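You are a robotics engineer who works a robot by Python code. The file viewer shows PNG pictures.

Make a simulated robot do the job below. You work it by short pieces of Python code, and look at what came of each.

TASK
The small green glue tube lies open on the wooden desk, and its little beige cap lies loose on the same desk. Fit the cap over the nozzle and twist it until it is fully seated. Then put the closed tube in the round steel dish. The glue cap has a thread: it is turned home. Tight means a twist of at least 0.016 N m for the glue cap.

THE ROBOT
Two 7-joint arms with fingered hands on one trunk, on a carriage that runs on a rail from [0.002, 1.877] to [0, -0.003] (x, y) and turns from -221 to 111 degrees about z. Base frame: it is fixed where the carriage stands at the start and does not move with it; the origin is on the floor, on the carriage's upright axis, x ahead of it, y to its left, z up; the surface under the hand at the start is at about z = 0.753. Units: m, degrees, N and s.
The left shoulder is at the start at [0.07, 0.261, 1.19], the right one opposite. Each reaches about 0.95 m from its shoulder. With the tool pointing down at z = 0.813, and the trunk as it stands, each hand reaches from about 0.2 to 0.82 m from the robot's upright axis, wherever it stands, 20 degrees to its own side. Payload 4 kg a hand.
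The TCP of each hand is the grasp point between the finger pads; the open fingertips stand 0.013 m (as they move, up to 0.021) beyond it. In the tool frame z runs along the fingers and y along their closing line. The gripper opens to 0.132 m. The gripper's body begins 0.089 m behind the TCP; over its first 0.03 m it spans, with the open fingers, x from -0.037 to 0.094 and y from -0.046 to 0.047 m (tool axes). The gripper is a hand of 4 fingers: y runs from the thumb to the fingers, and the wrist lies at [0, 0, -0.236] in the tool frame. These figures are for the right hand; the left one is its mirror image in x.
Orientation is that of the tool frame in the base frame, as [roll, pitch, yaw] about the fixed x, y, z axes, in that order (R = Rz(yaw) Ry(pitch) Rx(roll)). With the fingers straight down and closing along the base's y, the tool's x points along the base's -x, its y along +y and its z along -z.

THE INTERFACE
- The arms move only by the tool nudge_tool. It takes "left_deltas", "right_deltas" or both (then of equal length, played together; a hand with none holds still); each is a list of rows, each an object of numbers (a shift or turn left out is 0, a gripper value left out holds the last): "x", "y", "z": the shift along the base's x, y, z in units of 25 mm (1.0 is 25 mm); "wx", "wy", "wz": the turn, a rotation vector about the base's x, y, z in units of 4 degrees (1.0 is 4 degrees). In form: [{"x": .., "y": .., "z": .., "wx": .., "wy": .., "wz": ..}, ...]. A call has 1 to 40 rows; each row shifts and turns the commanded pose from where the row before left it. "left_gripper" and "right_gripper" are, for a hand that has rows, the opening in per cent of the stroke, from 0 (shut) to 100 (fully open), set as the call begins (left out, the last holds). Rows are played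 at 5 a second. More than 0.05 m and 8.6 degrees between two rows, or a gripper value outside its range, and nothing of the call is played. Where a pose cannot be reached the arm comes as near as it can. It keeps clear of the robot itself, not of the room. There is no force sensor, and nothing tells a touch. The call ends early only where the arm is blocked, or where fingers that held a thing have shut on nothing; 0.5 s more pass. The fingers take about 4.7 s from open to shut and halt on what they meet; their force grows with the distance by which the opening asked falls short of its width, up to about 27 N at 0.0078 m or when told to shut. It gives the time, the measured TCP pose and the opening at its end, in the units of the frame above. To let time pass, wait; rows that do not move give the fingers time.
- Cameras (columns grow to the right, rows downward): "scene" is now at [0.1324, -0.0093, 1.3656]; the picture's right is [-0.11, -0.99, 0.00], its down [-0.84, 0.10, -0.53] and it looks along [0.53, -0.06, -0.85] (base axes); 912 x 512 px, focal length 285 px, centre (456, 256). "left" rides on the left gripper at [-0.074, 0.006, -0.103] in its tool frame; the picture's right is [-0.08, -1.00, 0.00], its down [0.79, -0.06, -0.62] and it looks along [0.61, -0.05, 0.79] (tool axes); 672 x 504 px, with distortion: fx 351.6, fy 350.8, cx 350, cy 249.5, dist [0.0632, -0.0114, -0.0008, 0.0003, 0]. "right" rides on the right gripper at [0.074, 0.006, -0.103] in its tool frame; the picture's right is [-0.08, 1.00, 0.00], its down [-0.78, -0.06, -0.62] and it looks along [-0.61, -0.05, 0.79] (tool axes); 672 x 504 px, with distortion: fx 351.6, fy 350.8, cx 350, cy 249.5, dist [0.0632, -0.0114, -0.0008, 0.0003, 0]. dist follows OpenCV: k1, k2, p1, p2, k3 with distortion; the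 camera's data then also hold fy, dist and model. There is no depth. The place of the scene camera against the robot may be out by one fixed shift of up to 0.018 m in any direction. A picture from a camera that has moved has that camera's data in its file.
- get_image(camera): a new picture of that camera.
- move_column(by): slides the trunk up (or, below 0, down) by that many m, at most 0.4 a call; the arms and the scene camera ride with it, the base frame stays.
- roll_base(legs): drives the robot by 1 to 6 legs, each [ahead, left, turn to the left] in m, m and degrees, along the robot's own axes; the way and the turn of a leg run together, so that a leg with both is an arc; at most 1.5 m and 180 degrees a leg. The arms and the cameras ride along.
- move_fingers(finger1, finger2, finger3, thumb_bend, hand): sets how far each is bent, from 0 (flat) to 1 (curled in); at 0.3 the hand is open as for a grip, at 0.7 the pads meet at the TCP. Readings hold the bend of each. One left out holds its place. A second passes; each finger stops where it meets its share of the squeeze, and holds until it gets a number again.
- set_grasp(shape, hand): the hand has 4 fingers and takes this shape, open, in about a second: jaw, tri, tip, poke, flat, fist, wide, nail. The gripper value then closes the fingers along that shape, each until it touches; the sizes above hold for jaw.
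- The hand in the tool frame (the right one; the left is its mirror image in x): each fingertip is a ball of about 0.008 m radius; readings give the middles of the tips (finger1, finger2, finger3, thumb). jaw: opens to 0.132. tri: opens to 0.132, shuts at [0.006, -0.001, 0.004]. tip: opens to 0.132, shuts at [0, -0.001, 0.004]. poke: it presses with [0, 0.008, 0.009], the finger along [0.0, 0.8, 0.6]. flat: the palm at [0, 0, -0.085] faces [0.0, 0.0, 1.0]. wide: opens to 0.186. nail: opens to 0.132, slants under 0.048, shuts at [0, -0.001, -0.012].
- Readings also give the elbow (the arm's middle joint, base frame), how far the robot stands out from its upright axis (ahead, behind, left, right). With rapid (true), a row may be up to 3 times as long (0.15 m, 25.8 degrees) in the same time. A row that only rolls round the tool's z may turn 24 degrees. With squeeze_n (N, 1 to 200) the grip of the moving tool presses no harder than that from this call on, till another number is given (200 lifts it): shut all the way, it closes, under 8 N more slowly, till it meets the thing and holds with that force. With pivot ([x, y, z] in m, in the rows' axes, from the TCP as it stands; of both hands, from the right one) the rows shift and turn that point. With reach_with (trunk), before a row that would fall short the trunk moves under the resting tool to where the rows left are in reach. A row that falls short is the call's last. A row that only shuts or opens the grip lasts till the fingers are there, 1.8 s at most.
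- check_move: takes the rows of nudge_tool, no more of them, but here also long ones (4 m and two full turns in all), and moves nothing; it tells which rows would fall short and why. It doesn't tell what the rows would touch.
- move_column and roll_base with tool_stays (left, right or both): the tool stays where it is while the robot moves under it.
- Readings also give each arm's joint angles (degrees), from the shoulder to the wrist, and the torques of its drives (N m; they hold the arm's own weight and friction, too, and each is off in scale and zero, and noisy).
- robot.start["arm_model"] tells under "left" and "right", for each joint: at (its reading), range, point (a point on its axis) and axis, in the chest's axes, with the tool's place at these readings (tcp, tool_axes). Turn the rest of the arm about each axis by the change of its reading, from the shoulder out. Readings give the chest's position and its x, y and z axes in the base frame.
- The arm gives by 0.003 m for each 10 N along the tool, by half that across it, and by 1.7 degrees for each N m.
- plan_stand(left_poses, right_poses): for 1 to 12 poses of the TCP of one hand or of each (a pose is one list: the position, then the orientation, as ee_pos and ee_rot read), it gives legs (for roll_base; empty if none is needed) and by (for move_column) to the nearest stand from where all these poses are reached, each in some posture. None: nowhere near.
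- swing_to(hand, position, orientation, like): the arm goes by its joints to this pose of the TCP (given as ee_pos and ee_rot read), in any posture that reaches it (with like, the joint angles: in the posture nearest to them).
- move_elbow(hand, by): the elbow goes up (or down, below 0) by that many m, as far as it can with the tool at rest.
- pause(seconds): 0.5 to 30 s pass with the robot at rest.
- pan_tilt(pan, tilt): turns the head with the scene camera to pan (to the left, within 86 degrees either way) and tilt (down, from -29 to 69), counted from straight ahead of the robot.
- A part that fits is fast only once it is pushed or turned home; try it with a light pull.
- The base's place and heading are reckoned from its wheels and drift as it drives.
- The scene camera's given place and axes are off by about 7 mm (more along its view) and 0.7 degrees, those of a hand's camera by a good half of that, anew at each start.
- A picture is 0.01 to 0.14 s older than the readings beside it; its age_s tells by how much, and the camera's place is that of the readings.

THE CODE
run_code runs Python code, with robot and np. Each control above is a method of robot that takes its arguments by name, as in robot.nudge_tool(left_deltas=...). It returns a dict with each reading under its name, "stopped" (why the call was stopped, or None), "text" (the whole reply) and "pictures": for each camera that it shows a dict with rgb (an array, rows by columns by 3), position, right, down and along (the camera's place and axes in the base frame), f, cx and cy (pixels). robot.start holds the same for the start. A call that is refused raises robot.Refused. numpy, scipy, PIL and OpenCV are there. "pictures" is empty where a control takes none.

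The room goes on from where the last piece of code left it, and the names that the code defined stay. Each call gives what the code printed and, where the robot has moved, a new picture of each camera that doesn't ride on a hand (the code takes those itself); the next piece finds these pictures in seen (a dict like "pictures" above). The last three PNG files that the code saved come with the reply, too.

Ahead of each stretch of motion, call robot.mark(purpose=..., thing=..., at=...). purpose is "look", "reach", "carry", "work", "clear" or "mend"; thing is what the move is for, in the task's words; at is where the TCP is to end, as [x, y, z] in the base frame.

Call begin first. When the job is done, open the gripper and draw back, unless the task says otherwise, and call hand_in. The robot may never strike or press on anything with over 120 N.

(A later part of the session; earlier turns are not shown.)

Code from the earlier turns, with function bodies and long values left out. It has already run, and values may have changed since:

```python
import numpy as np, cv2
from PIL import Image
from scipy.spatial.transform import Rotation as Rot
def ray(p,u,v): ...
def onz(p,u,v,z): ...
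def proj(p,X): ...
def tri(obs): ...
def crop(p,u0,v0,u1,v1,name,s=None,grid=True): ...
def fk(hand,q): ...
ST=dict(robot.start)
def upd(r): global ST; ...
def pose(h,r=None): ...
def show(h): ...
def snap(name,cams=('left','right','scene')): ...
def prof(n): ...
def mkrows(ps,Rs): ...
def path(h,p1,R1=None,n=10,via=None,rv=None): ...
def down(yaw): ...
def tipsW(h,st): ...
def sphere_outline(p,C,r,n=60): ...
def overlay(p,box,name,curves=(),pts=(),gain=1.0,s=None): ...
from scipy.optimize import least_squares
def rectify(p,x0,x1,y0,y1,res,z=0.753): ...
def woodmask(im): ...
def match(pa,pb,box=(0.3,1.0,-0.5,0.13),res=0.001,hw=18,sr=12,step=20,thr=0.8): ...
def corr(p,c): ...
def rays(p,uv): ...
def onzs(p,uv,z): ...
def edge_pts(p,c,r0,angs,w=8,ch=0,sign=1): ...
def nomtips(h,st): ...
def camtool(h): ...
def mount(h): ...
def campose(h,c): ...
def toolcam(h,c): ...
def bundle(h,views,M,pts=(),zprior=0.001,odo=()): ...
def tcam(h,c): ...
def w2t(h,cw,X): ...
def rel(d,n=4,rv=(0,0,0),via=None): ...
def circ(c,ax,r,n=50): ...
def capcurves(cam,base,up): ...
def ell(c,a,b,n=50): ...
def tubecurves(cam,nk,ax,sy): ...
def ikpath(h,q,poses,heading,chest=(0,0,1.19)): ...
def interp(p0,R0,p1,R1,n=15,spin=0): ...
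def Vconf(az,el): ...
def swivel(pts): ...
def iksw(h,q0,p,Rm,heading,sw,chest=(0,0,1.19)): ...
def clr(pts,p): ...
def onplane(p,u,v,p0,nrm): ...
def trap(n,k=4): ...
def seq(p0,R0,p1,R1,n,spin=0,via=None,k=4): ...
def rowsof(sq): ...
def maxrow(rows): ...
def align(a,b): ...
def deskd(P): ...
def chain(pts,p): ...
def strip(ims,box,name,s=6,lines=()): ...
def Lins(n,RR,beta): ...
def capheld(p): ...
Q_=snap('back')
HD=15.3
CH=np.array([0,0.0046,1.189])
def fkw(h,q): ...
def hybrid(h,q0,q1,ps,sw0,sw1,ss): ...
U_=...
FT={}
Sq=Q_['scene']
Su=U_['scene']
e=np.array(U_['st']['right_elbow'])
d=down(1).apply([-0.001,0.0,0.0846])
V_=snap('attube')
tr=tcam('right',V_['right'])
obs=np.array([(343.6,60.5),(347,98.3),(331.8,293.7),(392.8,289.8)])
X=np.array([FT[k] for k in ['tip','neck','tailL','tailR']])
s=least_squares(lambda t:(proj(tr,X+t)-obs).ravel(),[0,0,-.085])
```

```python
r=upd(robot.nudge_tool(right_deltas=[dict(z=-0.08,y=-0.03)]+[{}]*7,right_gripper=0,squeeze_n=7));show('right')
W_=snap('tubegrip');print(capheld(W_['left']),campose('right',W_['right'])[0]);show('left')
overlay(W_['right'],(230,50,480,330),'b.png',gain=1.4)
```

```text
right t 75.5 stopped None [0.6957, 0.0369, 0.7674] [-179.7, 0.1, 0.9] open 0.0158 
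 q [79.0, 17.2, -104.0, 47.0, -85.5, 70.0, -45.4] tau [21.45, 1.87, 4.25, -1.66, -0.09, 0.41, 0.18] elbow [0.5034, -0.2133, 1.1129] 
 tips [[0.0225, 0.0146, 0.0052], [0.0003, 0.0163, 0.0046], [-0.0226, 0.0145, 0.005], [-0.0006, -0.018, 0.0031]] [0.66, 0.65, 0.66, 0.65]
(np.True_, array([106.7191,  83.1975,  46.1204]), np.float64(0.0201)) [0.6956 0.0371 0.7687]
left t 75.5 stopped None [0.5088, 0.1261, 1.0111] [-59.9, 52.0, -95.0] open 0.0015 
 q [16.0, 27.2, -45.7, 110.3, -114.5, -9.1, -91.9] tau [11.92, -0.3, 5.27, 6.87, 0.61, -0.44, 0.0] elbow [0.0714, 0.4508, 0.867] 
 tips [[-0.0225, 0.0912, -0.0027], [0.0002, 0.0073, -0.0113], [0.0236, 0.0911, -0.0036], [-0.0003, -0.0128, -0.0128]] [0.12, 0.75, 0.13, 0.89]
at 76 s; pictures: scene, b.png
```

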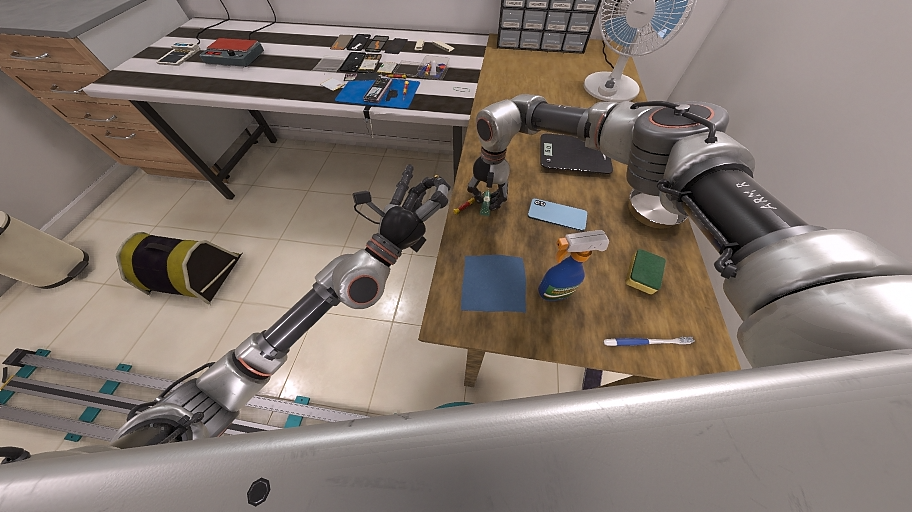

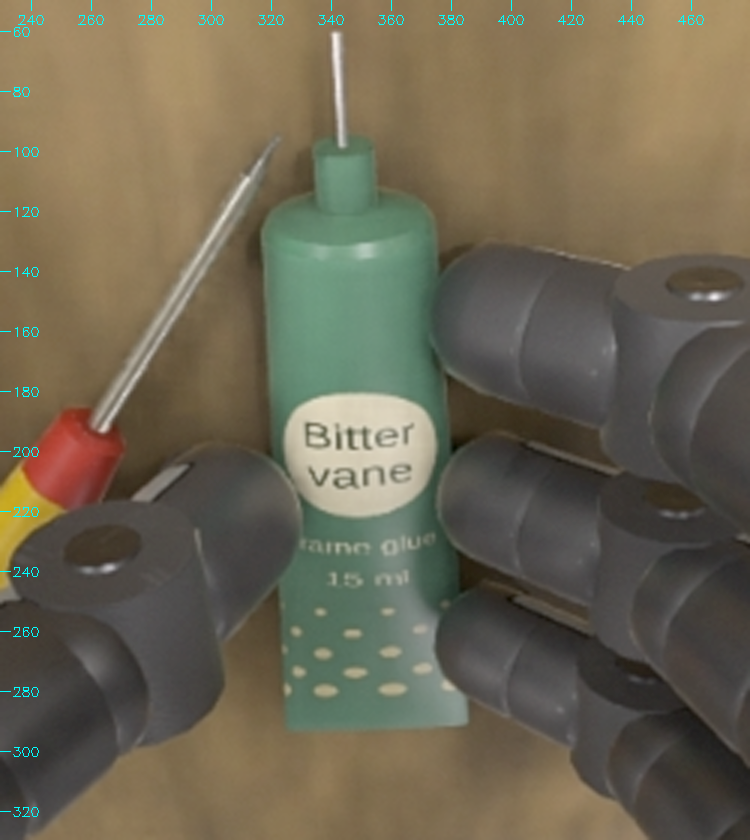

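```python
robot.mark(purpose='carry',thing='green glue tube',at=[0.605,0.03,0.92])
r=upd(robot.nudge_tool(right_deltas=rel([0,0,.022],5)));show('right')
X_=snap('tubelift');print(capheld(X_['left']))
overlay(X_['right'],(230,50,480,330),'b.png',gain=1.4)
```

```text
right t 76.9 stopped stopped in row 5 (right hand): the held thing left the tool; the commanded pose is now the measured one [0.6956, 0.0348, 0.7868] [-179.9, 0.0, 0.9] open 0.0 
 q [80.8, 18.2, -103.8, 49.1, -85.5, 71.8, -44.3] tau [25.1, 0.22, 7.68, -1.6, 0.88, 0.19, 0.08] elbow [0.508, -0.2195, 1.1233] 
 tips [[0.0236, 0.0093, 0.0053], [-0.0004, 0.0092, 0.0057], [-0.0224, 0.0073, 0.0057], [0.0, -0.0096, 0.0041]] [0.69, 0.69, 0.7, 0.7]
(np.True_, array([112.2562,  87.6698,  48.9012]), np.float64(0.0201))
at 77 s; pictures: scene, b.png
```

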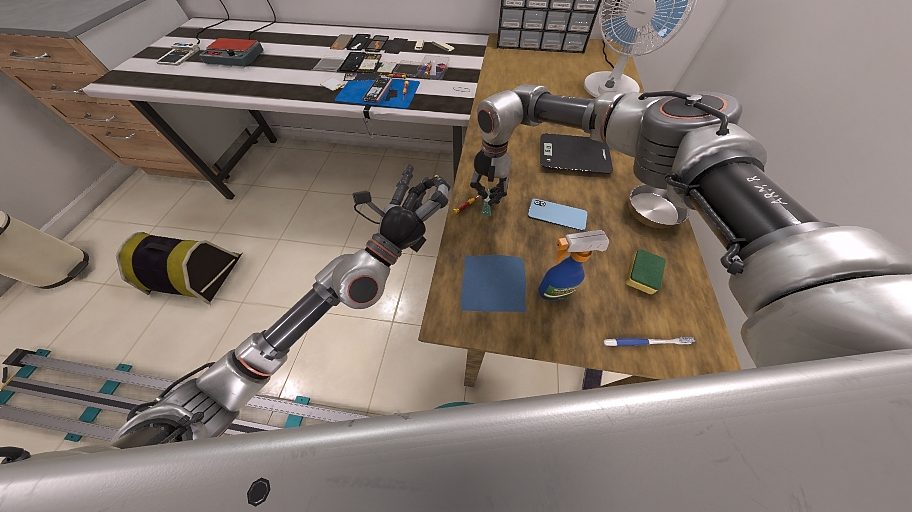

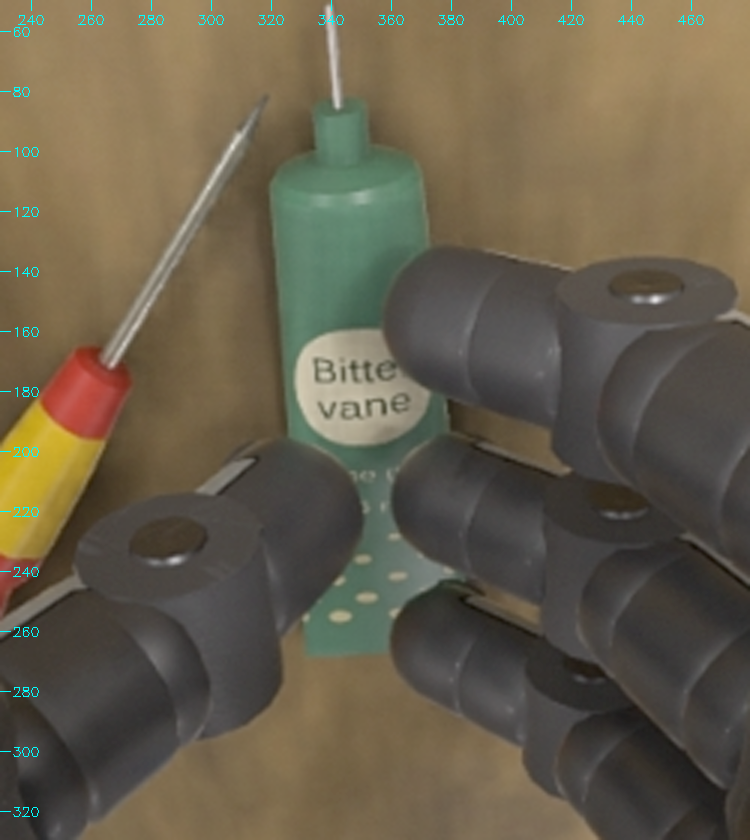

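```python
tr=tcam('right',X_['right'])
sd=[(318.7,80.5,.0015),(265,170.5,.0055)]
s=least_squares(lambda t:(proj(tr,np.array([FT['sdtip'],FT['sdfront']])+t)-np.array(sd)[:,:2]).ravel(),[0,0,-.065]);print('sd shift',s.x,s.fun)
zt_=0.0143+0.0195
tp=onplane(tr,339,51,[0,0,zt_-.009],[0,0,1]);nk=onplane(tr,342,85,[0,0,zt_-.008],[0,0,1]);tl=onplane(tr,331.3,268,[0,0,zt_-.0008],[0,0,1])+[0,.0141,0];print(tp,nk,tl)
ymid=np.interp(0,[tl[0],nk[0]],[tl[1],nk[1]])
robot.mark(purpose='mend',thing='green glue tube',at=[0.64,0.036,0.768])
d=down(1).apply([0,ymid,0.0192])
r=upd(robot.nudge_tool(right_deltas=[{},{},{}]+rel(d,5),right_gripper=22.3));show('right')
r=upd(robot.nudge_tool(right_deltas=[{}],right_gripper=0,squeeze_n=3));show('right')
Y0=snap('draggrip',('right',))
r=upd(robot.nudge_tool(right_deltas=rel([-.055,0,0],9)));show('right')
Y_=snap('dragged');print(capheld(Y_['left']))
overlay(Y0['right'],(230,50,480,330),'a.png',gain=1.4)
overlay(Y_['right'],(130,0,560,330),'b.png',gain=1.4)
```

```text
sd shift [ 0.0001 -0.0014 -0.0636] [ 0.3442  0.2068 -0.3898 -0.2399]
[ 0.0504 -0.0011  0.0248] [ 0.0404 -0.0011  0.0258] [-0.0472 -0.0004  0.033 ]
right t 79.6 stopped None [0.6972, 0.036, 0.7682] [-179.9, 0.1, 0.9] open 0.0291 
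 q [79.1, 17.0, -103.9, 46.6, -85.7, 70.5, -45.5] tau [26.13, 0.44, 6.59, -0.68, 0.68, 0.09, 0.15] elbow [0.5013, -0.2116, 1.1122] 
 tips [[0.0222, 0.0226, 0.0052], [-0.0001, 0.0223, 0.0044], [-0.0232, 0.0233, 0.0065], [0.0005, -0.0238, 0.0035]] [0.61, 0.61, 0.61, 0.61]
right t 80.7 stopped None [0.6968, 0.0356, 0.769] [-179.9, 0.1, 0.9] open 0.0134 
 q [79.1, 17.1, -103.9, 46.7, -85.7, 70.5, -45.5] tau [23.88, 0.3, 6.21, -0.6, 0.85, -0.17, 0.15] elbow [0.5026, -0.2113, 1.1106] 
 tips [[0.0227, 0.0133, 0.0063], [0.0, 0.0154, 0.0059], [-0.0233, 0.0136, 0.0061], [-0.0002, -0.0188, 0.0039]] [0.66, 0.66, 0.66, 0.65]
right t 82.8 stopped None [0.642, 0.0348, 0.7682] [-179.9, 0.1, 0.9] open 0.0136 
 q [80.5, 22.1, -105.6, 63.3, -89.2, 69.0, -33.4] tau [22.01, 0.87, 7.02, -0.53, 0.81, 0.33, 0.06] elbow [0.5057, -0.2418, 1.1225] 
 tips [[0.0227, 0.0133, 0.0063], [0.0, 0.0154, 0.0059], [-0.0233, 0.0136, 0.0061], [0.0005, -0.0174, 0.0051]] [0.66, 0.66, 0.66, 0.65]
(np.True_, array([104.5525,  81.2685,  44.7809]), np.float64(0.0201))
at 83 s; pictures: scene, a.png, b.png
```

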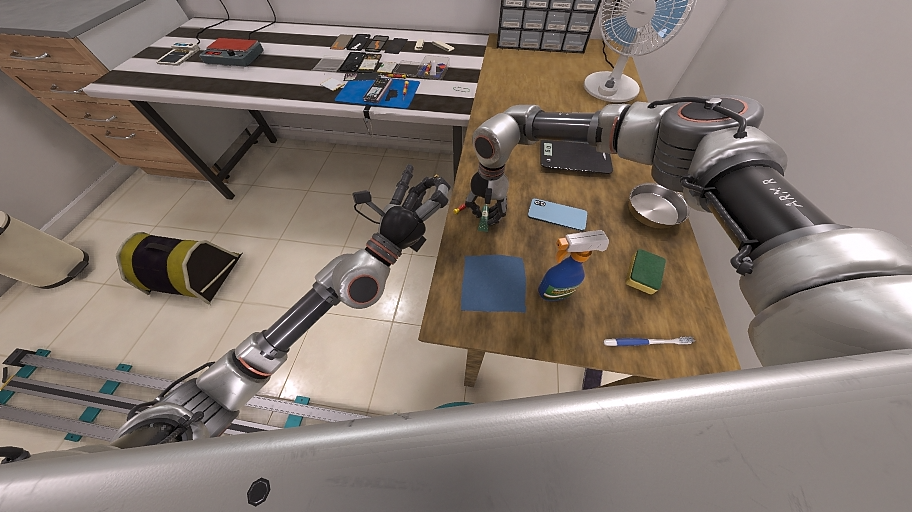

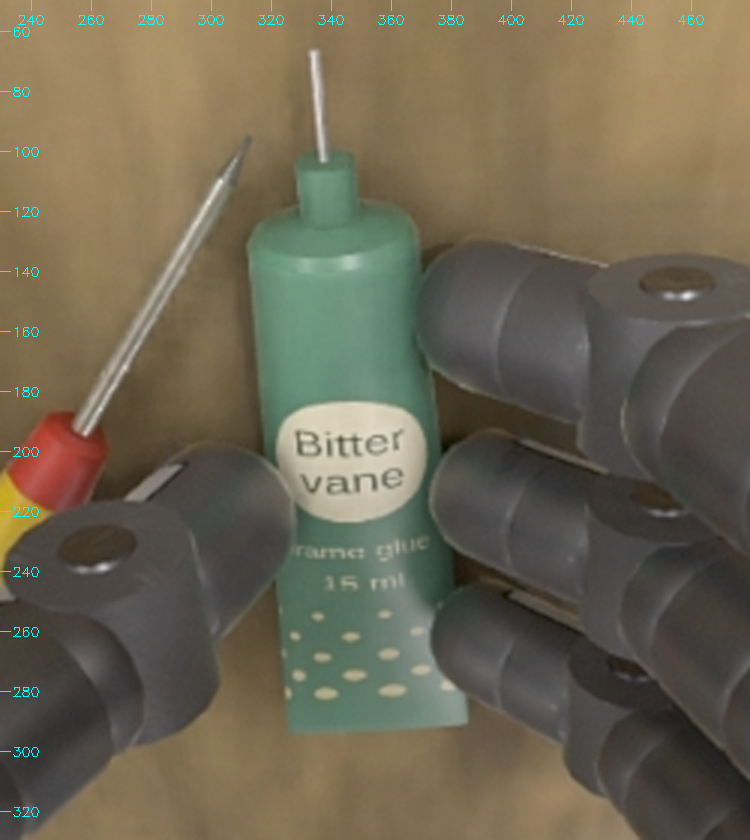

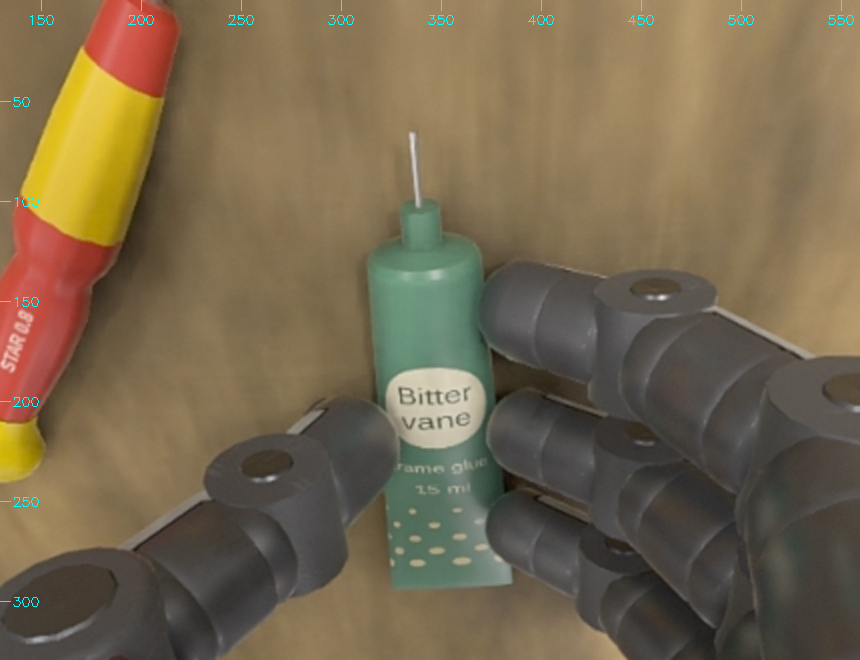

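```python
tr=tcam('right',Y_['right']);zt_=0.0148
tp=onplane(tr,335.5,65,[0,0,zt_-.009],[0,0,1]);nk=onplane(tr,338.3,102.5,[0,0,zt_-.008],[0,0,1]);tl=onplane(tr,355.7,292,[0,0,zt_-.0008],[0,0,1]);print(tp,nk,tl)
a=(tp-tl)/np.linalg.norm(tp-tl);g=nk-a*0.022;ang=np.degrees(np.arctan2(a[1],a[0]));print(g,ang)
d=down(1).apply([g[0],g[1],-0.022])
robot.mark(purpose='reach',thing='green glue tube',at=[0.659,0.038,0.751])
r=upd(robot.nudge_tool(right_deltas=[{},{},{}]+rel(d,5,rv=[0,0,np.radians(-ang)],via=[0,0,.02]),right_gripper=40,squeeze_n=200));show('right')
yawR=0.9-ang
r=upd(robot.set_grasp(shape='nail',hand='right'))
r=upd(robot.nudge_tool(right_deltas=[{}]*14+rel([0,0,-.02],6),right_gripper=22));show('right')
Z_=snap('nailover');print(capheld(Z_['left']),campose('right',Z_['right'])[0]);show('left')
overlay(Z_['right'],(0,0,672,400),'b.png',gain=1.4,s=2)
```

```text
[ 0.0502 -0.0018  0.0058] [ 0.0402 -0.002   0.0068] [-0.0465 -0.0023  0.014 ]
[ 0.0183 -0.0021  0.0087] 0.2628909557785754
right t 85.8 stopped None [0.66, 0.0376, 0.7899] [-179.9, 0.1, 0.9] open 0.0535 
 q [81.9, 21.2, -104.5, 59.9, -87.7, 71.2, -36.4] tau [24.36, 0.1, 7.53, 0.28, 0.73, 0.06, 0.11] elbow [0.5042, -0.2374, 1.1302] 
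 tips [[0.023, 0.034, 0.005], [0.0001, 0.035, 0.005], [-0.0234, 0.0342, 0.0043], [0.0004, -0.038, 0.0025]] [0.54, 0.54, 0.54, 0.53]
right t 92.8 stopped None [0.6592, 0.0384, 0.7688] [-179.9, 0.1, 0.9] open 0.0308 
 q [80.0, 20.4, -104.7, 57.9, -88.2, 69.7, -37.2] tau [25.21, 0.47, 7.61, -0.74, 0.71, 0.01, 0.2] elbow [0.5057, -0.2327, 1.118] 
 tips [[0.023, 0.0989, -0.0091], [0.0002, 0.0236, -0.0104], [-0.0239, 0.103, -0.0115], [-0.0002, -0.025, -0.0127]] [0.04, 0.66, 0.01, 0.5]
(np.True_, array([109.9784,  85.784 ,  47.7531]), np.float64(0.0201)) [0.6604 0.0385 0.7691]
left t 92.8 stopped None [0.51, 0.1251, 1.0113] [-59.8, 51.9, -95.0] open 0.0015 
 q [16.1, 27.2, -45.7, 110.3, -114.5, -9.1, -91.8] tau [11.51, 0.74, 5.31, 6.68, 0.66, -0.45, -0.01] elbow [0.0717, 0.4492, 0.868] 
 tips [[-0.0225, 0.0912, -0.0027], [0.0002, 0.0073, -0.0113], [0.0236, 0.0911, -0.0036], [-0.0003, -0.0128, -0.0128]] [0.12, 0.75, 0.13, 0.89]
at 93 s; pictures: scene, b.png
```

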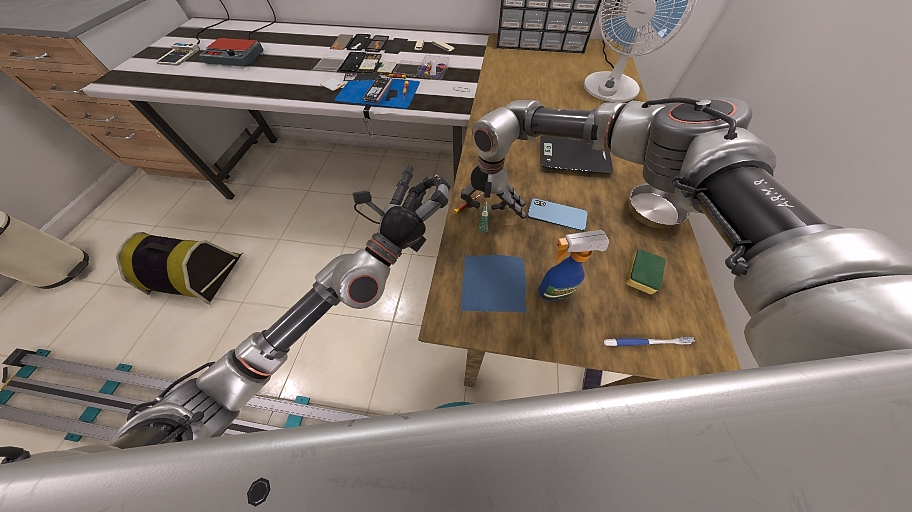

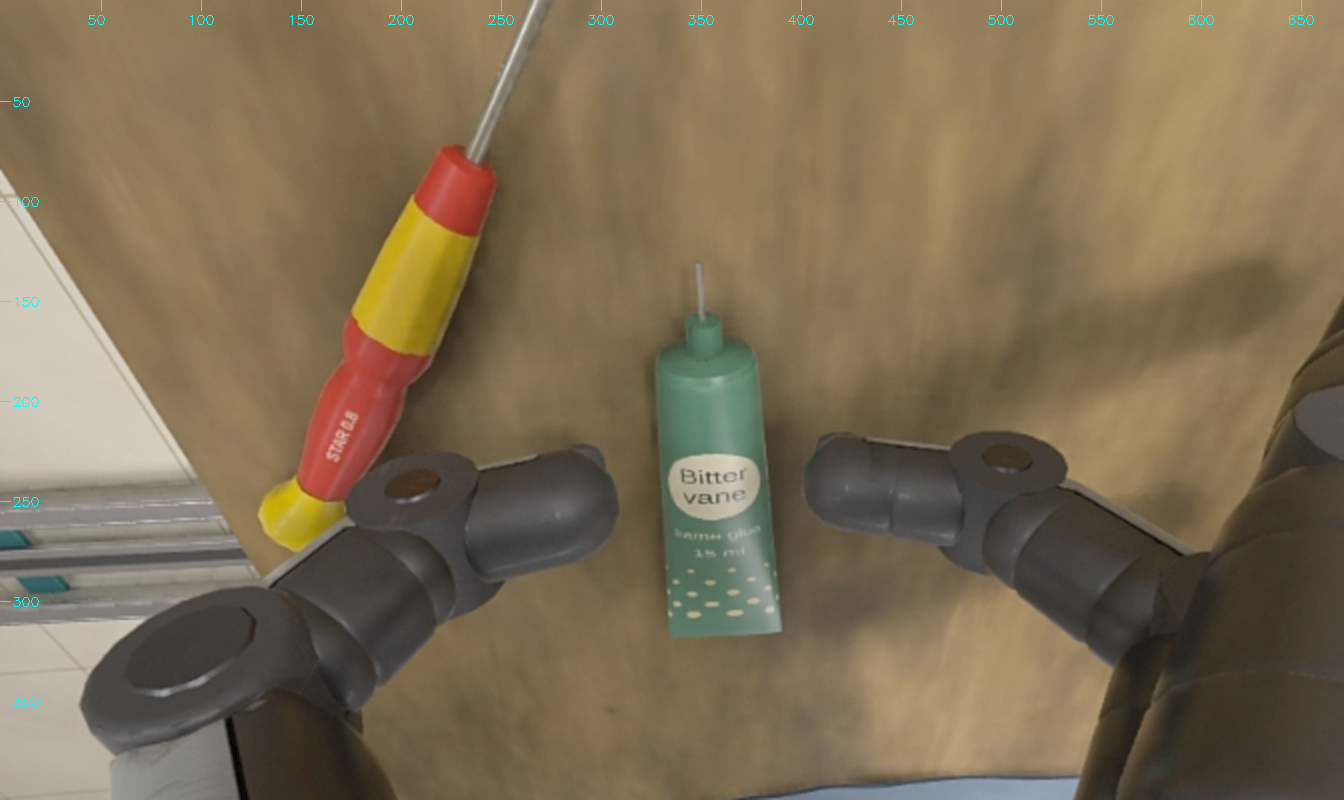

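```python
tr=tcam('right',Z_['right'])
X=np.array([FT[k] for k in ['tip','neck','tailL','tailR']]);obs=np.array([(348.6,131.3),(350.8,158.8),(334,318),(390,314.8)])
s=least_squares(lambda t:(proj(tr,X+t)-obs).ravel(),[0,0,-.085]);print(s.fun,'table z',.0974+s.x[2]);print(X+s.x)
r=upd(robot.nudge_tool(right_deltas=rel([0,0,-.0184],5)));show('right')
A1=snap('naildown',('right',))
r=upd(robot.nudge_tool(right_deltas=[{}]*6,right_gripper=0,squeeze_n=9));show('right')
A2=snap('nailgrip');print(capheld(A2['left']))
overlay(A1['right'],(120,90,520,380),'a.png',gain=1.4,s=3)
overlay(A2['right'],(250,130,460,380),'b.png',gain=1.4)
```

```text
[-0.836  -0.8308 -0.5069  1.1498  1.2073 -0.3175  0.9049 -0.0756] table z 0.016652228874733138
[[ 0.0316  0.0001  0.0073]
 [ 0.0214  0.0002  0.0084]
 [-0.066  -0.0139  0.0161]
 [-0.066   0.0143  0.016 ]]
right t 94.3 stopped None [0.6595, 0.0375, 0.7507] [180.0, 0.1, 0.9] open 0.0303 
 q [78.4, 19.6, -104.9, 56.0, -88.6, 68.4, -38.0] tau [24.55, 0.31, 7.29, -0.43, 0.69, 0.02, 0.16] elbow [0.5023, -0.2285, 1.1076] 
 tips [[0.023, 0.0989, -0.0091], [0.0002, 0.0236, -0.0104], [-0.0239, 0.103, -0.0115], [-0.0002, -0.025, -0.0127]] [0.04, 0.66, 0.01, 0.5]
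right t 96.8 stopped None [0.6597, 0.0369, 0.7543] [179.1, 0.1, 0.9] open 0.0122 
 q [78.8, 19.2, -105.2, 55.8, -88.8, 69.3, -37.7] tau [21.59, -0.43, 6.57, -0.61, 0.97, -0.67, 0.13] elbow [0.5049, -0.2253, 1.1115] 
 tips [[0.0232, 0.0917, -0.0034], [0.0001, 0.0126, -0.012], [-0.023, 0.0913, -0.0034], [-0.0005, -0.0181, -0.0127]] [0.12, 0.73, 0.13, 0.54]
(np.True_, array([115.5062,  90.0494,  50.5741]), np.float64(0.0201))
at 97 s; pictures: scene, a.png, b.png
```

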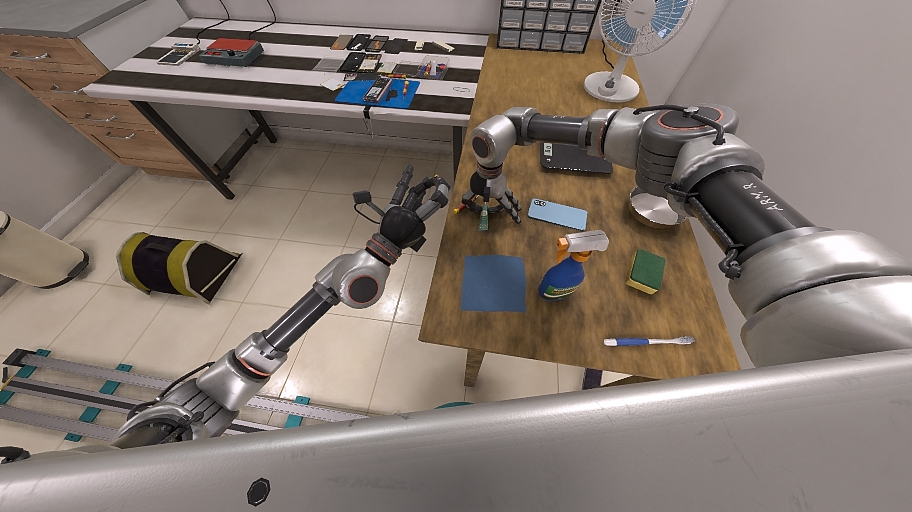

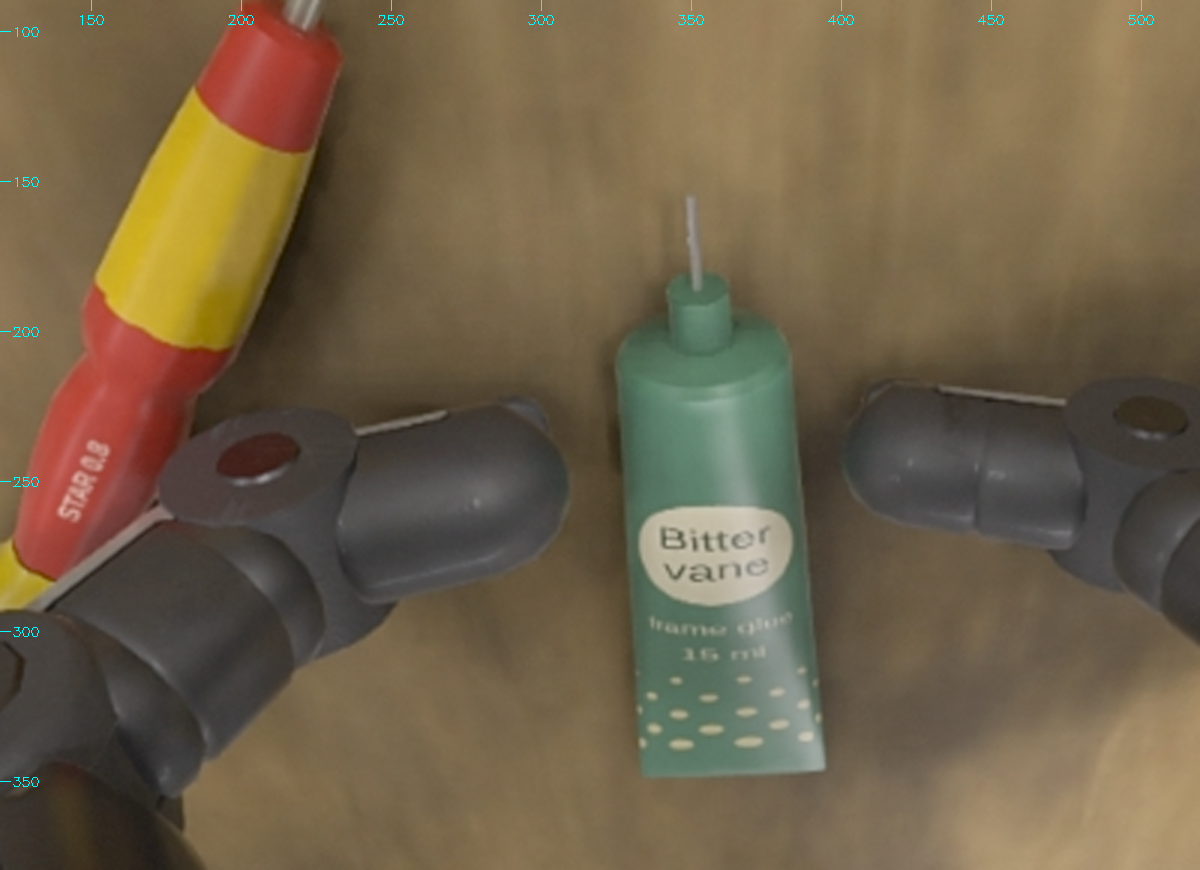

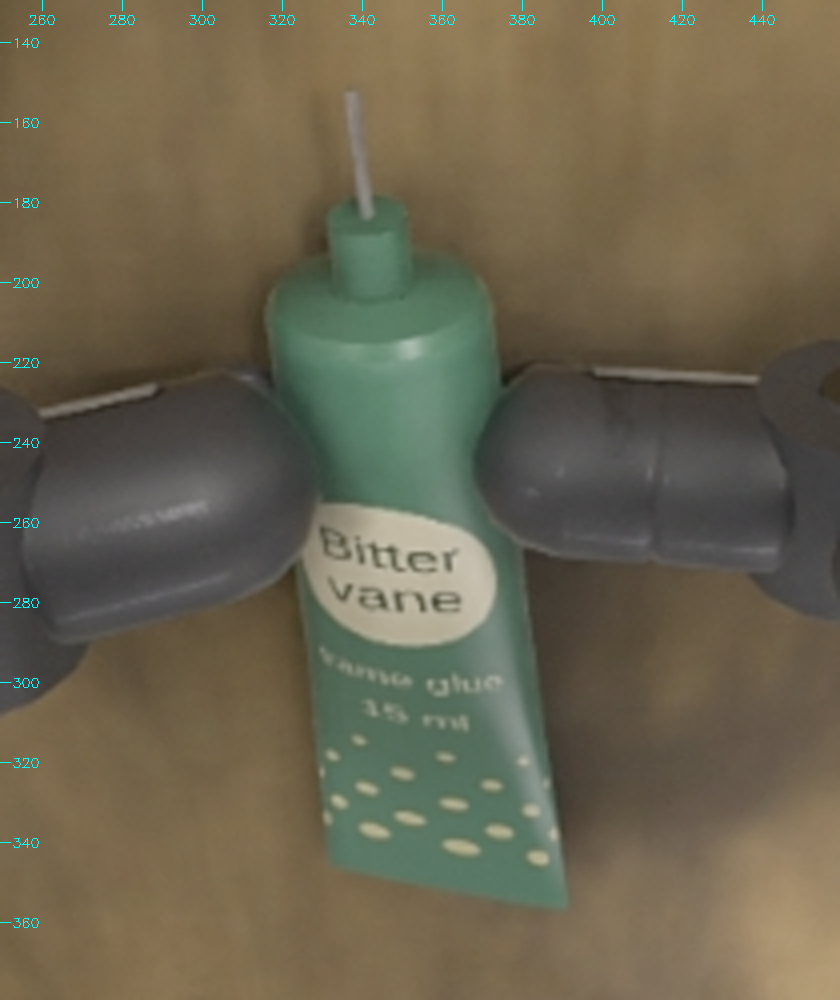

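```python
robot.mark(purpose='carry',thing='green glue tube',at=[0.605,0.03,0.92])
r=upd(robot.nudge_tool(right_deltas=[dict(z=.16),dict(z=.32),dict(z=.32),dict(z=.16)]));show('right')
A3=snap('naillift');print(capheld(A3['left']))
strip([A2['right'],A3['right']],(290,135,420,370),'b.png',s=4)
```

```text
right t 98.0 stopped None [0.6594, 0.0356, 0.775] [-179.9, 0.1, 0.8] open 0.0111 
 q [80.5, 20.8, -104.4, 58.7, -88.3, 70.2, -36.9] tau [23.96, 0.37, 8.21, -0.66, 0.94, 0.1, 0.07] elbow [0.5047, -0.2347, 1.1222] 
 tips [[0.0231, 0.0788, 0.0031], [-0.0001, 0.0122, -0.0114], [-0.0233, 0.0788, 0.0032], [-0.0005, -0.0181, -0.0127]] [0.25, 0.73, 0.26, 0.54]
(np.True_, array([112.9043,  88.2994,  49.3148]), np.float64(0.0201))
at 98 s; pictures: scene, b.png
```

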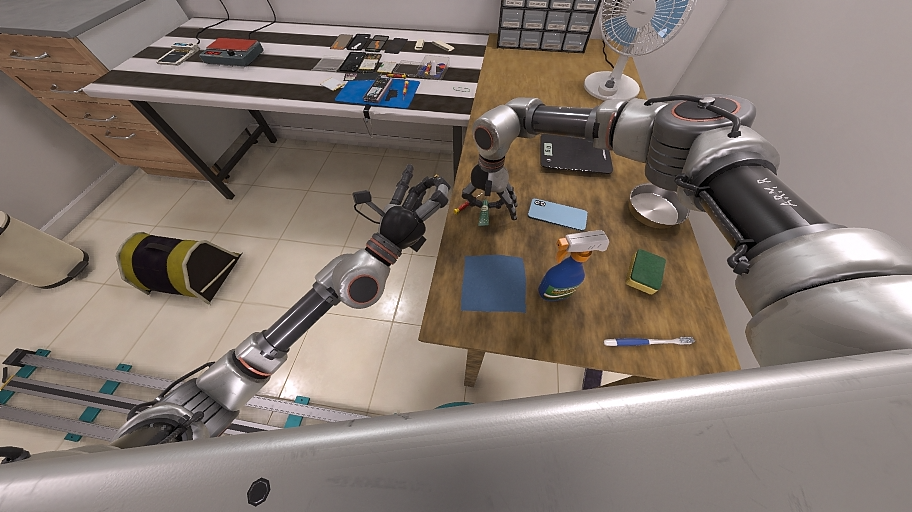

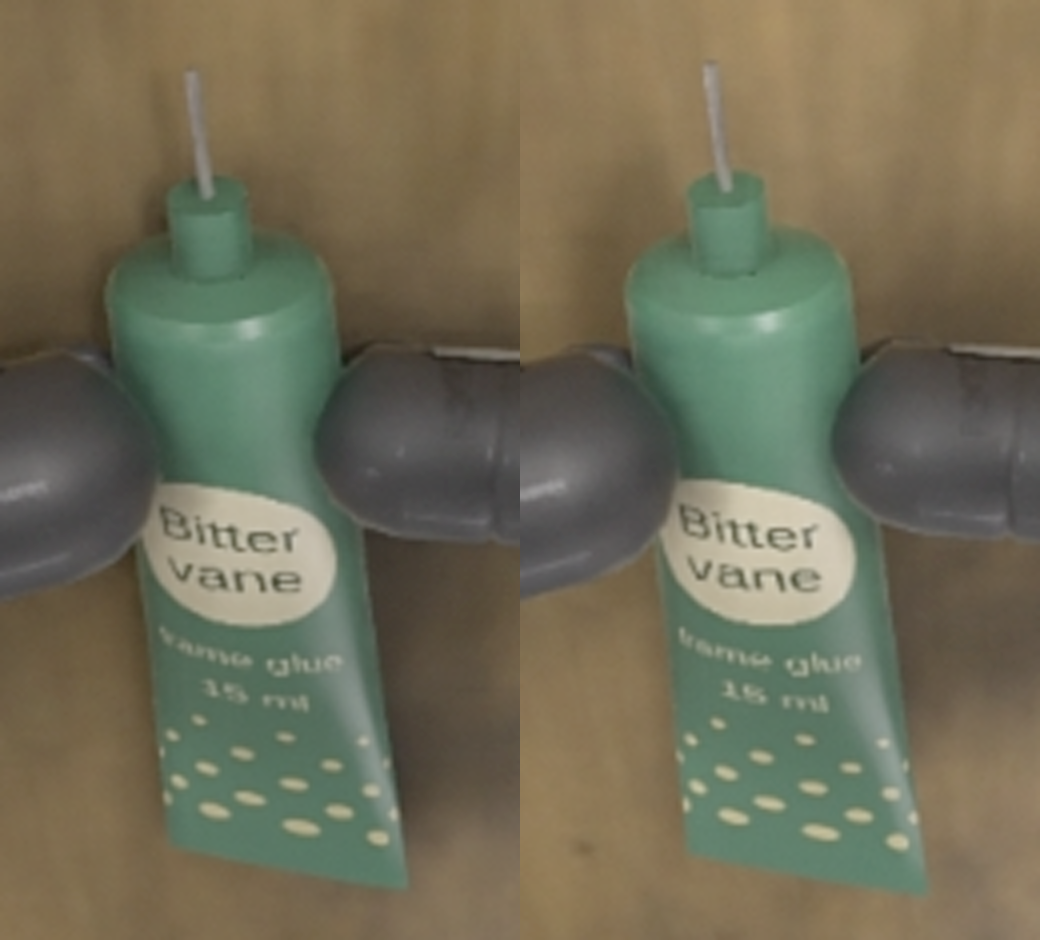

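```python
TM=np.array([[.0106,0,0],[0,0,0],[-.0875,-.0141,0],[-.0875,.0141,0]])
def fittube(tr,obs,x0=(.021,-.003,-.008,0,0,0)):
    s=least_squares(lambda x:(proj(tr,x[:3]+Rot.from_rotvec(x[3:]).apply(TM))-np.array(obs)).ravel(),x0,x_scale=[.001]*3+[.02]*3)
    Rt=Rot.from_rotvec(s.x[3:]);print('neck',s.x[:3],'axis',Rt.apply([1,0,0]),'rpy',Rt.as_euler('xyz',degrees=True),'res',np.abs(s.fun).max());return s.x[:3],Rt
def tubecurves(cam,nk,Rt):
    ax,sy,sz=Rt.as_matrix().T
    return [proj(cam,np.array([nk,nk+ax*.0106])),proj(cam,circ(nk,ax,.0032)),proj(cam,circ(nk-ax*.0062,ax,.0032)),proj(cam,ell(nk-ax*.009,sy*.0092,sz*.0072)),proj(cam,nk+Rt.apply(TM[2:]))]
tr=tcam('right',A3['right'])
nkR,RtR=fittube(tr,[(337,150.2),(341,182),(331.3,347.7),(391.6,358.2)])
overlay(tr,(280,135,420,370),'a.png',tubecurves(tr,nkR,RtR),gain=1.3,s=5)
tl=tcam('left',A3['left'])
ctop=onplane(tl,364.7,221.8,[0,0,-.0062],[0,0,1]);cbase=onplane(tl,357.5,272.3,[0,0,-.0078],[0,0,1]);print(ctop,cbase,np.linalg.norm(ctop-cbase))
cax=(cbase-ctop)/np.linalg.norm(cbase-ctop)
overlay(tl,(320,205,400,295),'b.png',capcurves(tl,cbase,-cax),gain=1.4)
```

```text
neck [ 0.0196 -0.003  -0.0038] axis [ 0.9999 -0.0151  0.0039] rpy [-15.2829  -0.225   -0.8651] res 0.5573919110026111
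[-0.0099 -0.0025 -0.0062] [ 0.0114 -0.0021 -0.0078] 0.021345028043469307
at 98 s; pictures: a.png, b.png
```

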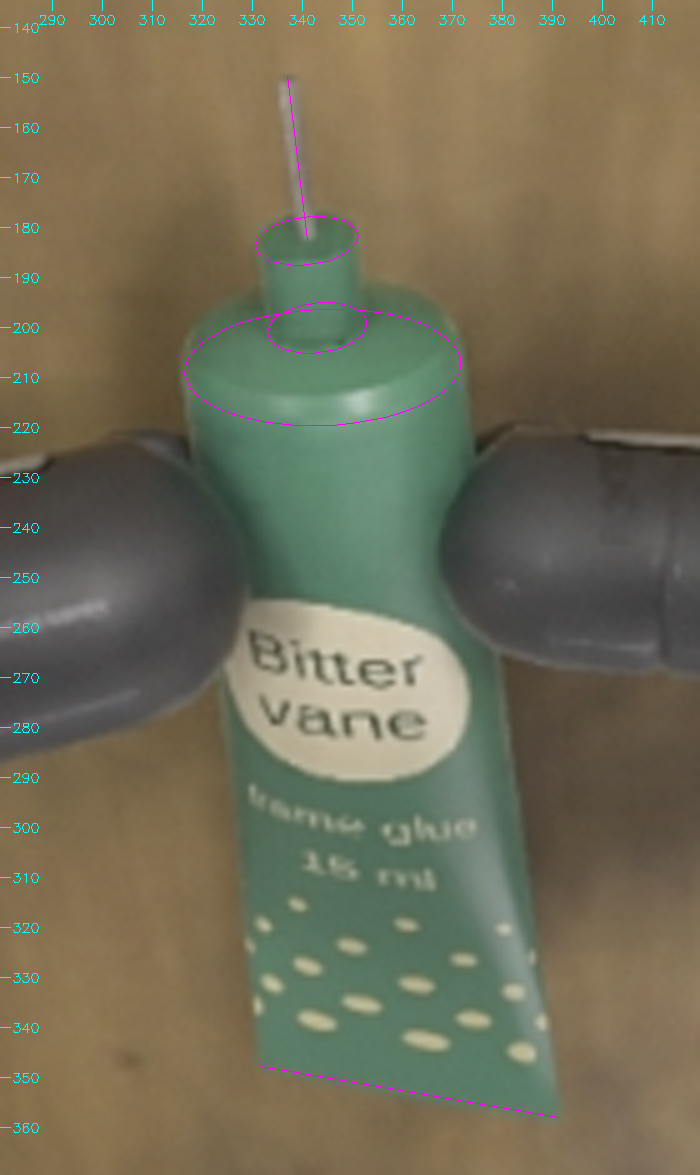

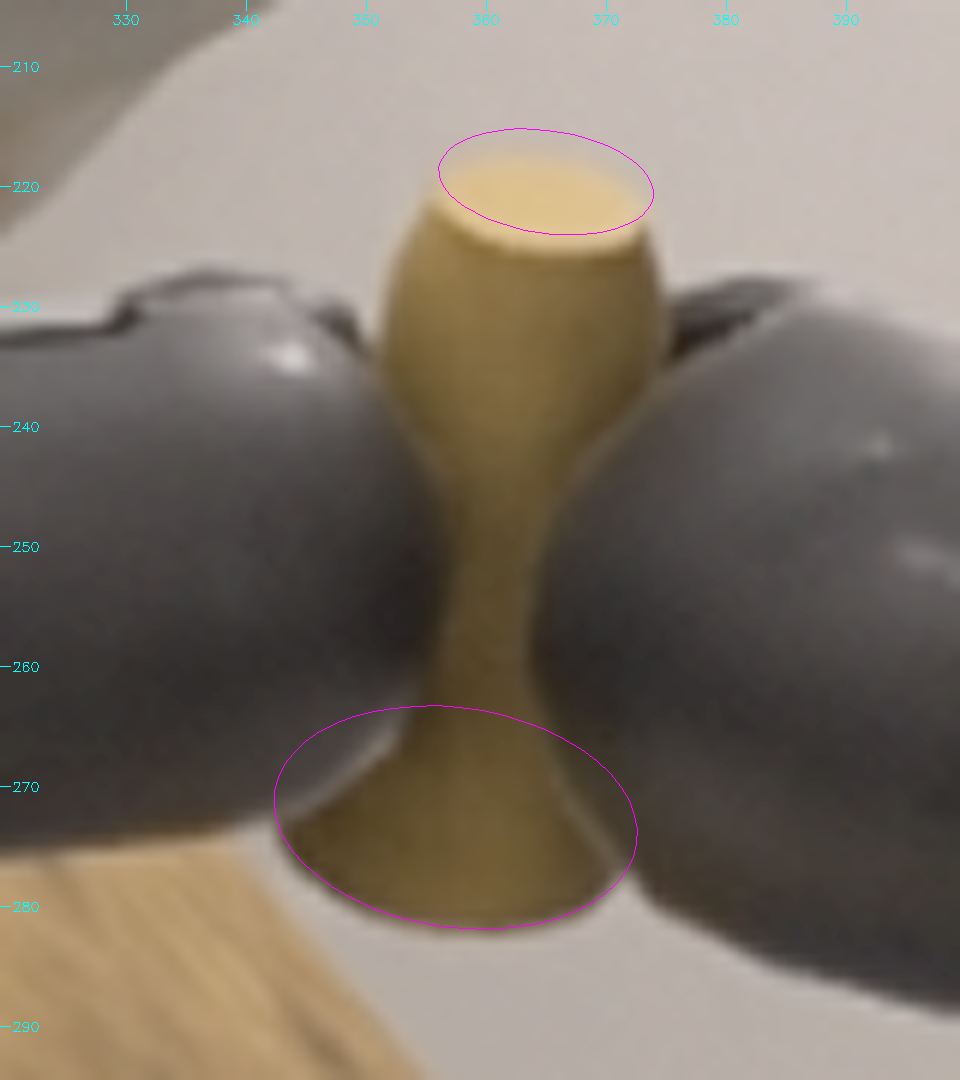

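```python
from scipy import ndimage as ndi
def dots(p,box):
    u0,v0,u1,v1=box;im=cv2.resize(p['rgb'][v0:v1,u0:u1],None,fx=4,fy=4,interpolation=cv2.INTER_CUBIC).astype(float)
    g=im[...,0];g=g-ndi.grey_opening(g,size=(25,41));lab,n=ndi.label(g>22);out=[]
    for i in range(1,n+1):
        m=lab==i
        if 60<m.sum()<700:
            y,x=ndi.center_of_mass(g*m);out.append(((x+.5)/4-.5+u0,(y+.5)/4-.5+v0))
    return np.array(out)
d1=dots(A1['right'],(330,305,398,345));d3=dots(A3['right'],(326,308,394,352));print(d1.round(1).tolist(),d3.round(1).tolist(),sep='\n')
ims=[]
for p,dd in [(A1['right'],d1),(A3['right'],d3)]:
    overlay(p,(305,140,405,225),'t.png',gain=1.3,s=7);a=np.array(Image.open('t.png'))
    overlay(p,(305,295,405,365),'t.png',pts=dd,gain=1.3,s=7);ims.append(np.vstack([a,np.array(Image.open('t.png'))]))
import os;os.remove('t.png')
Image.fromarray(np.hstack(ims)).save('a.png')
```

```text
[[373.1, 306.8], [349.5, 307.8], [355.7, 307.8], [364.2, 307.8], [367.9, 307.7], [367.6, 316.0], [344.9, 316.4], [378.7, 320.3], [336.8, 321.5], [355.8, 322.2], [387.2, 324.5], [332.8, 326.1], [368.4, 326.8], [345.9, 327.7], [379.3, 331.0], [337.7, 332.4], [356.6, 332.7], [369.2, 336.8], [333.7, 337.2], [346.6, 337.6]]
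[[326.3, 314.2], [342.4, 308.2], [348.4, 308.7], [356.2, 309.8], [363.0, 310.5], [339.0, 315.4], [332.3, 319.5], [360.8, 319.5], [329.4, 323.7], [349.9, 323.8], [372.3, 326.5], [341.0, 327.8], [334.0, 331.3], [362.9, 331.5], [351.9, 335.4], [331.1, 335.8], [342.9, 338.7], [374.3, 338.4], [387.9, 339.0], [364.8, 342.6], [383.9, 344.9], [340.0, 351.1]]
at 98 s; pictures: a.png
```

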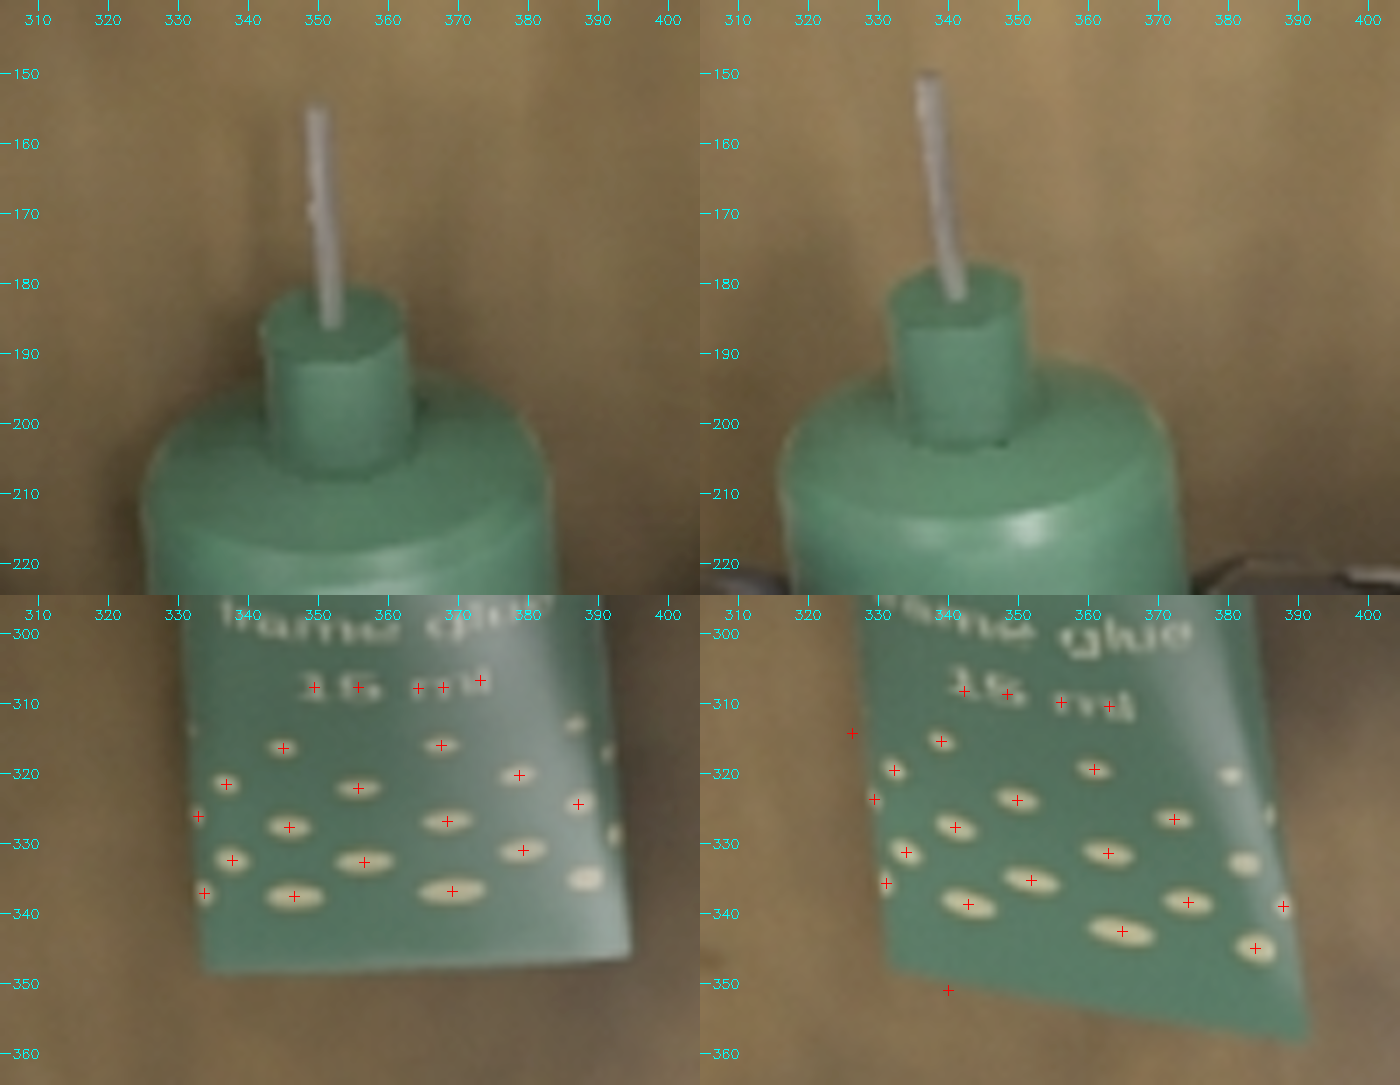

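```python
fittube(tr,[(349.7,154.5),(351.9,185.6),(333.3,348.8),(395,346.5)])
ztab=-0.0017
pairs=[((349.7,154.5),(337.1,150),.0089),((351.9,185.6),(341,181.7),.008),((333.3,348.8),(331.2,347.8),.001),((395,346.5),(391.9,358.5),.001)]
for a,b in [((367.6,316.0),(360.8,319.5)),((344.9,316.4),(339,315.4)),((378.7,320.3),(372.3,326.5)),((336.8,321.5),(332.3,319.5)),((355.8,322.2),(349.9,323.8)),((368.4,326.8),(362.9,331.5)),((345.9,327.7),(341,327.8)),((379.3,331),(374.3,338.4)),((337.7,332.4),(334,331.3)),((356.6,332.7),(351.9,335.4)),((369.2,336.8),(364.8,342.6)),((346.6,337.6),(342.9,338.7))]:
    h=.004
    for it in range(10):
        X=onplane(tr,*a,[0,0,ztab-h],[0,0,1]);hb=.0005+(X[0]+.066)*.084;h=hb*(1+np.sqrt(max(0,1-(X[1]/.0132)**2)))
    pairs.append((a,b,h))
X=np.array([onplane(tr,*a,[0,0,ztab-h],[0,0,1]) for a,b,h in pairs]);print(X[:4])
ax=X[0]-(X[2]+X[3])/2;ax/=np.linalg.norm(ax);sy=X[3]-X[2];sy-=ax*(sy@ax);sy/=np.linalg.norm(sy);Rt0=Rot.from_matrix(np.stack([ax,sy,np.cross(ax,sy)],1))
TM2=Rt0.inv().apply(X-X[1])
s=least_squares(lambda x:(proj(tr,x[:3]+Rot.from_rotvec(x[3:]).apply(TM2))-np.array([p[1] for p in pairs])).ravel(),[.021,-.003,-.008,0,0,0],x_scale=[.001]*3+[.02]*3)
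print(s.x[:3],Rot.from_rotvec(s.x[3:]).as_euler('xyz',degrees=True),np.abs(s.fun).max(),np.sqrt(np.diag(np.linalg.inv(s.jac.T@s.jac)))*.2,Rt0.as_euler('xyz',degrees=True))
```

```text
neck [ 0.0197  0.0005 -0.0069] axis [ 0.9981  0.0056 -0.0609] rpy [-0.6315  3.4914  0.323 ] res 0.7097973850712265
[[ 0.0314  0.0006 -0.0106]
 [ 0.0214  0.0005 -0.0097]
 [-0.0658 -0.0142 -0.0027]
 [-0.0665  0.0143 -0.0027]]
[ 0.0216 -0.0028 -0.0071] [-14.9725   1.0587  -0.7599] 0.38009564981751964 [0.0002 0.     0.0004 0.0035 0.0034 0.0009] [-0.071   4.6318  0.3445]
at 98 s; pictures: none, as the robot has not moved
```

```python
nkR=s.x[:3].copy();RtR=Rot.from_rotvec(s.x[3:]);aT=RtR.apply([1,0,0])
_,RR=Vconf(83,51);PA=np.array([.605,.035,.93]);N=RR.apply(aT);NK=PA+RR.apply(nkR)
RLi2=Lins(N,RR,145)*align(cax,[1,0,0])
pL=NK+N*(.0106+.025)-RLi2.apply(cbase);print(N,NK,pL)
n_=22
sqR=seq([.6596,.0365,.7747],down(.85),PA,RR,n_,via=[.65,.036,.87],k=5)
sqL=seq([.5098,.1255,1.0105],Rot.from_euler('xyz',[-59.9,52,-95],degrees=True),pL,RLi2,n_,k=5)
q=np.array(ST['left_joint angles'])
for sw in [-50,-40,-60]:
    qq_,pts,e=iksw('left',q,pL,RLi2,HD,sw,CH);print(sw,qq_.round(),pts[[3,5]],deskd(chain(pts,pL)))
rl,rr=rowsof(sqL),rowsof(sqR);print(maxrow(rl),maxrow(rr))
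c=robot.check_move(left_deltas=rl,right_deltas=rr);print(c['text'])
c2=robot.check_move(left_deltas=rl+rel(-N*.041,4),right_deltas=rr+[{}]*4);print(c2['text'])
```

```text
[0.0618 0.6118 0.7886] [0.6032 0.0433 0.9512] [0.6116 0.0684 0.9914]
-50 [  32.   11.  -41.   78. -193.  -40.  -11.] [[0.1945 0.3799 0.8883]
 [0.4945 0.2239 0.8573]] 0.13265712685416842
-40 [  37.   14.  -50.   75. -179.  -41.  -21.] [[0.2112 0.4011 0.9085]
 [0.4945 0.2239 0.8573]] 0.13265878566246825
-60 [  28.    7.  -34.   81. -207.  -40.   -1.] [[0.1798 0.3542 0.8717]
 [0.4945 0.2239 0.8573]] 0.13265516540415193
(np.float64(6.777762746097328), np.float64(1.5341273564176536)) (np.float64(10.339010477651506), np.float64(5.399624159961622))
every row is in reach
left fingertips at the last pose, as now bent (base frame): [[0.69, 0.116, 0.974], [0.612, 0.077, 0.982], [0.687, 0.086, 0.939], [0.594, 0.071, 0.989]]
right fingertips at the last pose, as now bent (base frame): [[0.685, 0.043, 0.946], [0.616, 0.026, 0.937], [0.682, 0.014, 0.91], [0.586, 0.029, 0.938]]
every row is in reach
left fingertips at the last pose, as now bent (base frame): [[0.687, 0.091, 0.942], [0.609, 0.052, 0.95], [0.685, 0.061, 0.907], [0.592, 0.046, 0.957]]
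right fingertips at the last pose, as now bent (base frame): [[0.685, 0.043, 0.946], [0.616, 0.026, 0.937], [0.682, 0.014, 0.91], [0.586, 0.029, 0.938]]
at 98 s; pictures: scene
```

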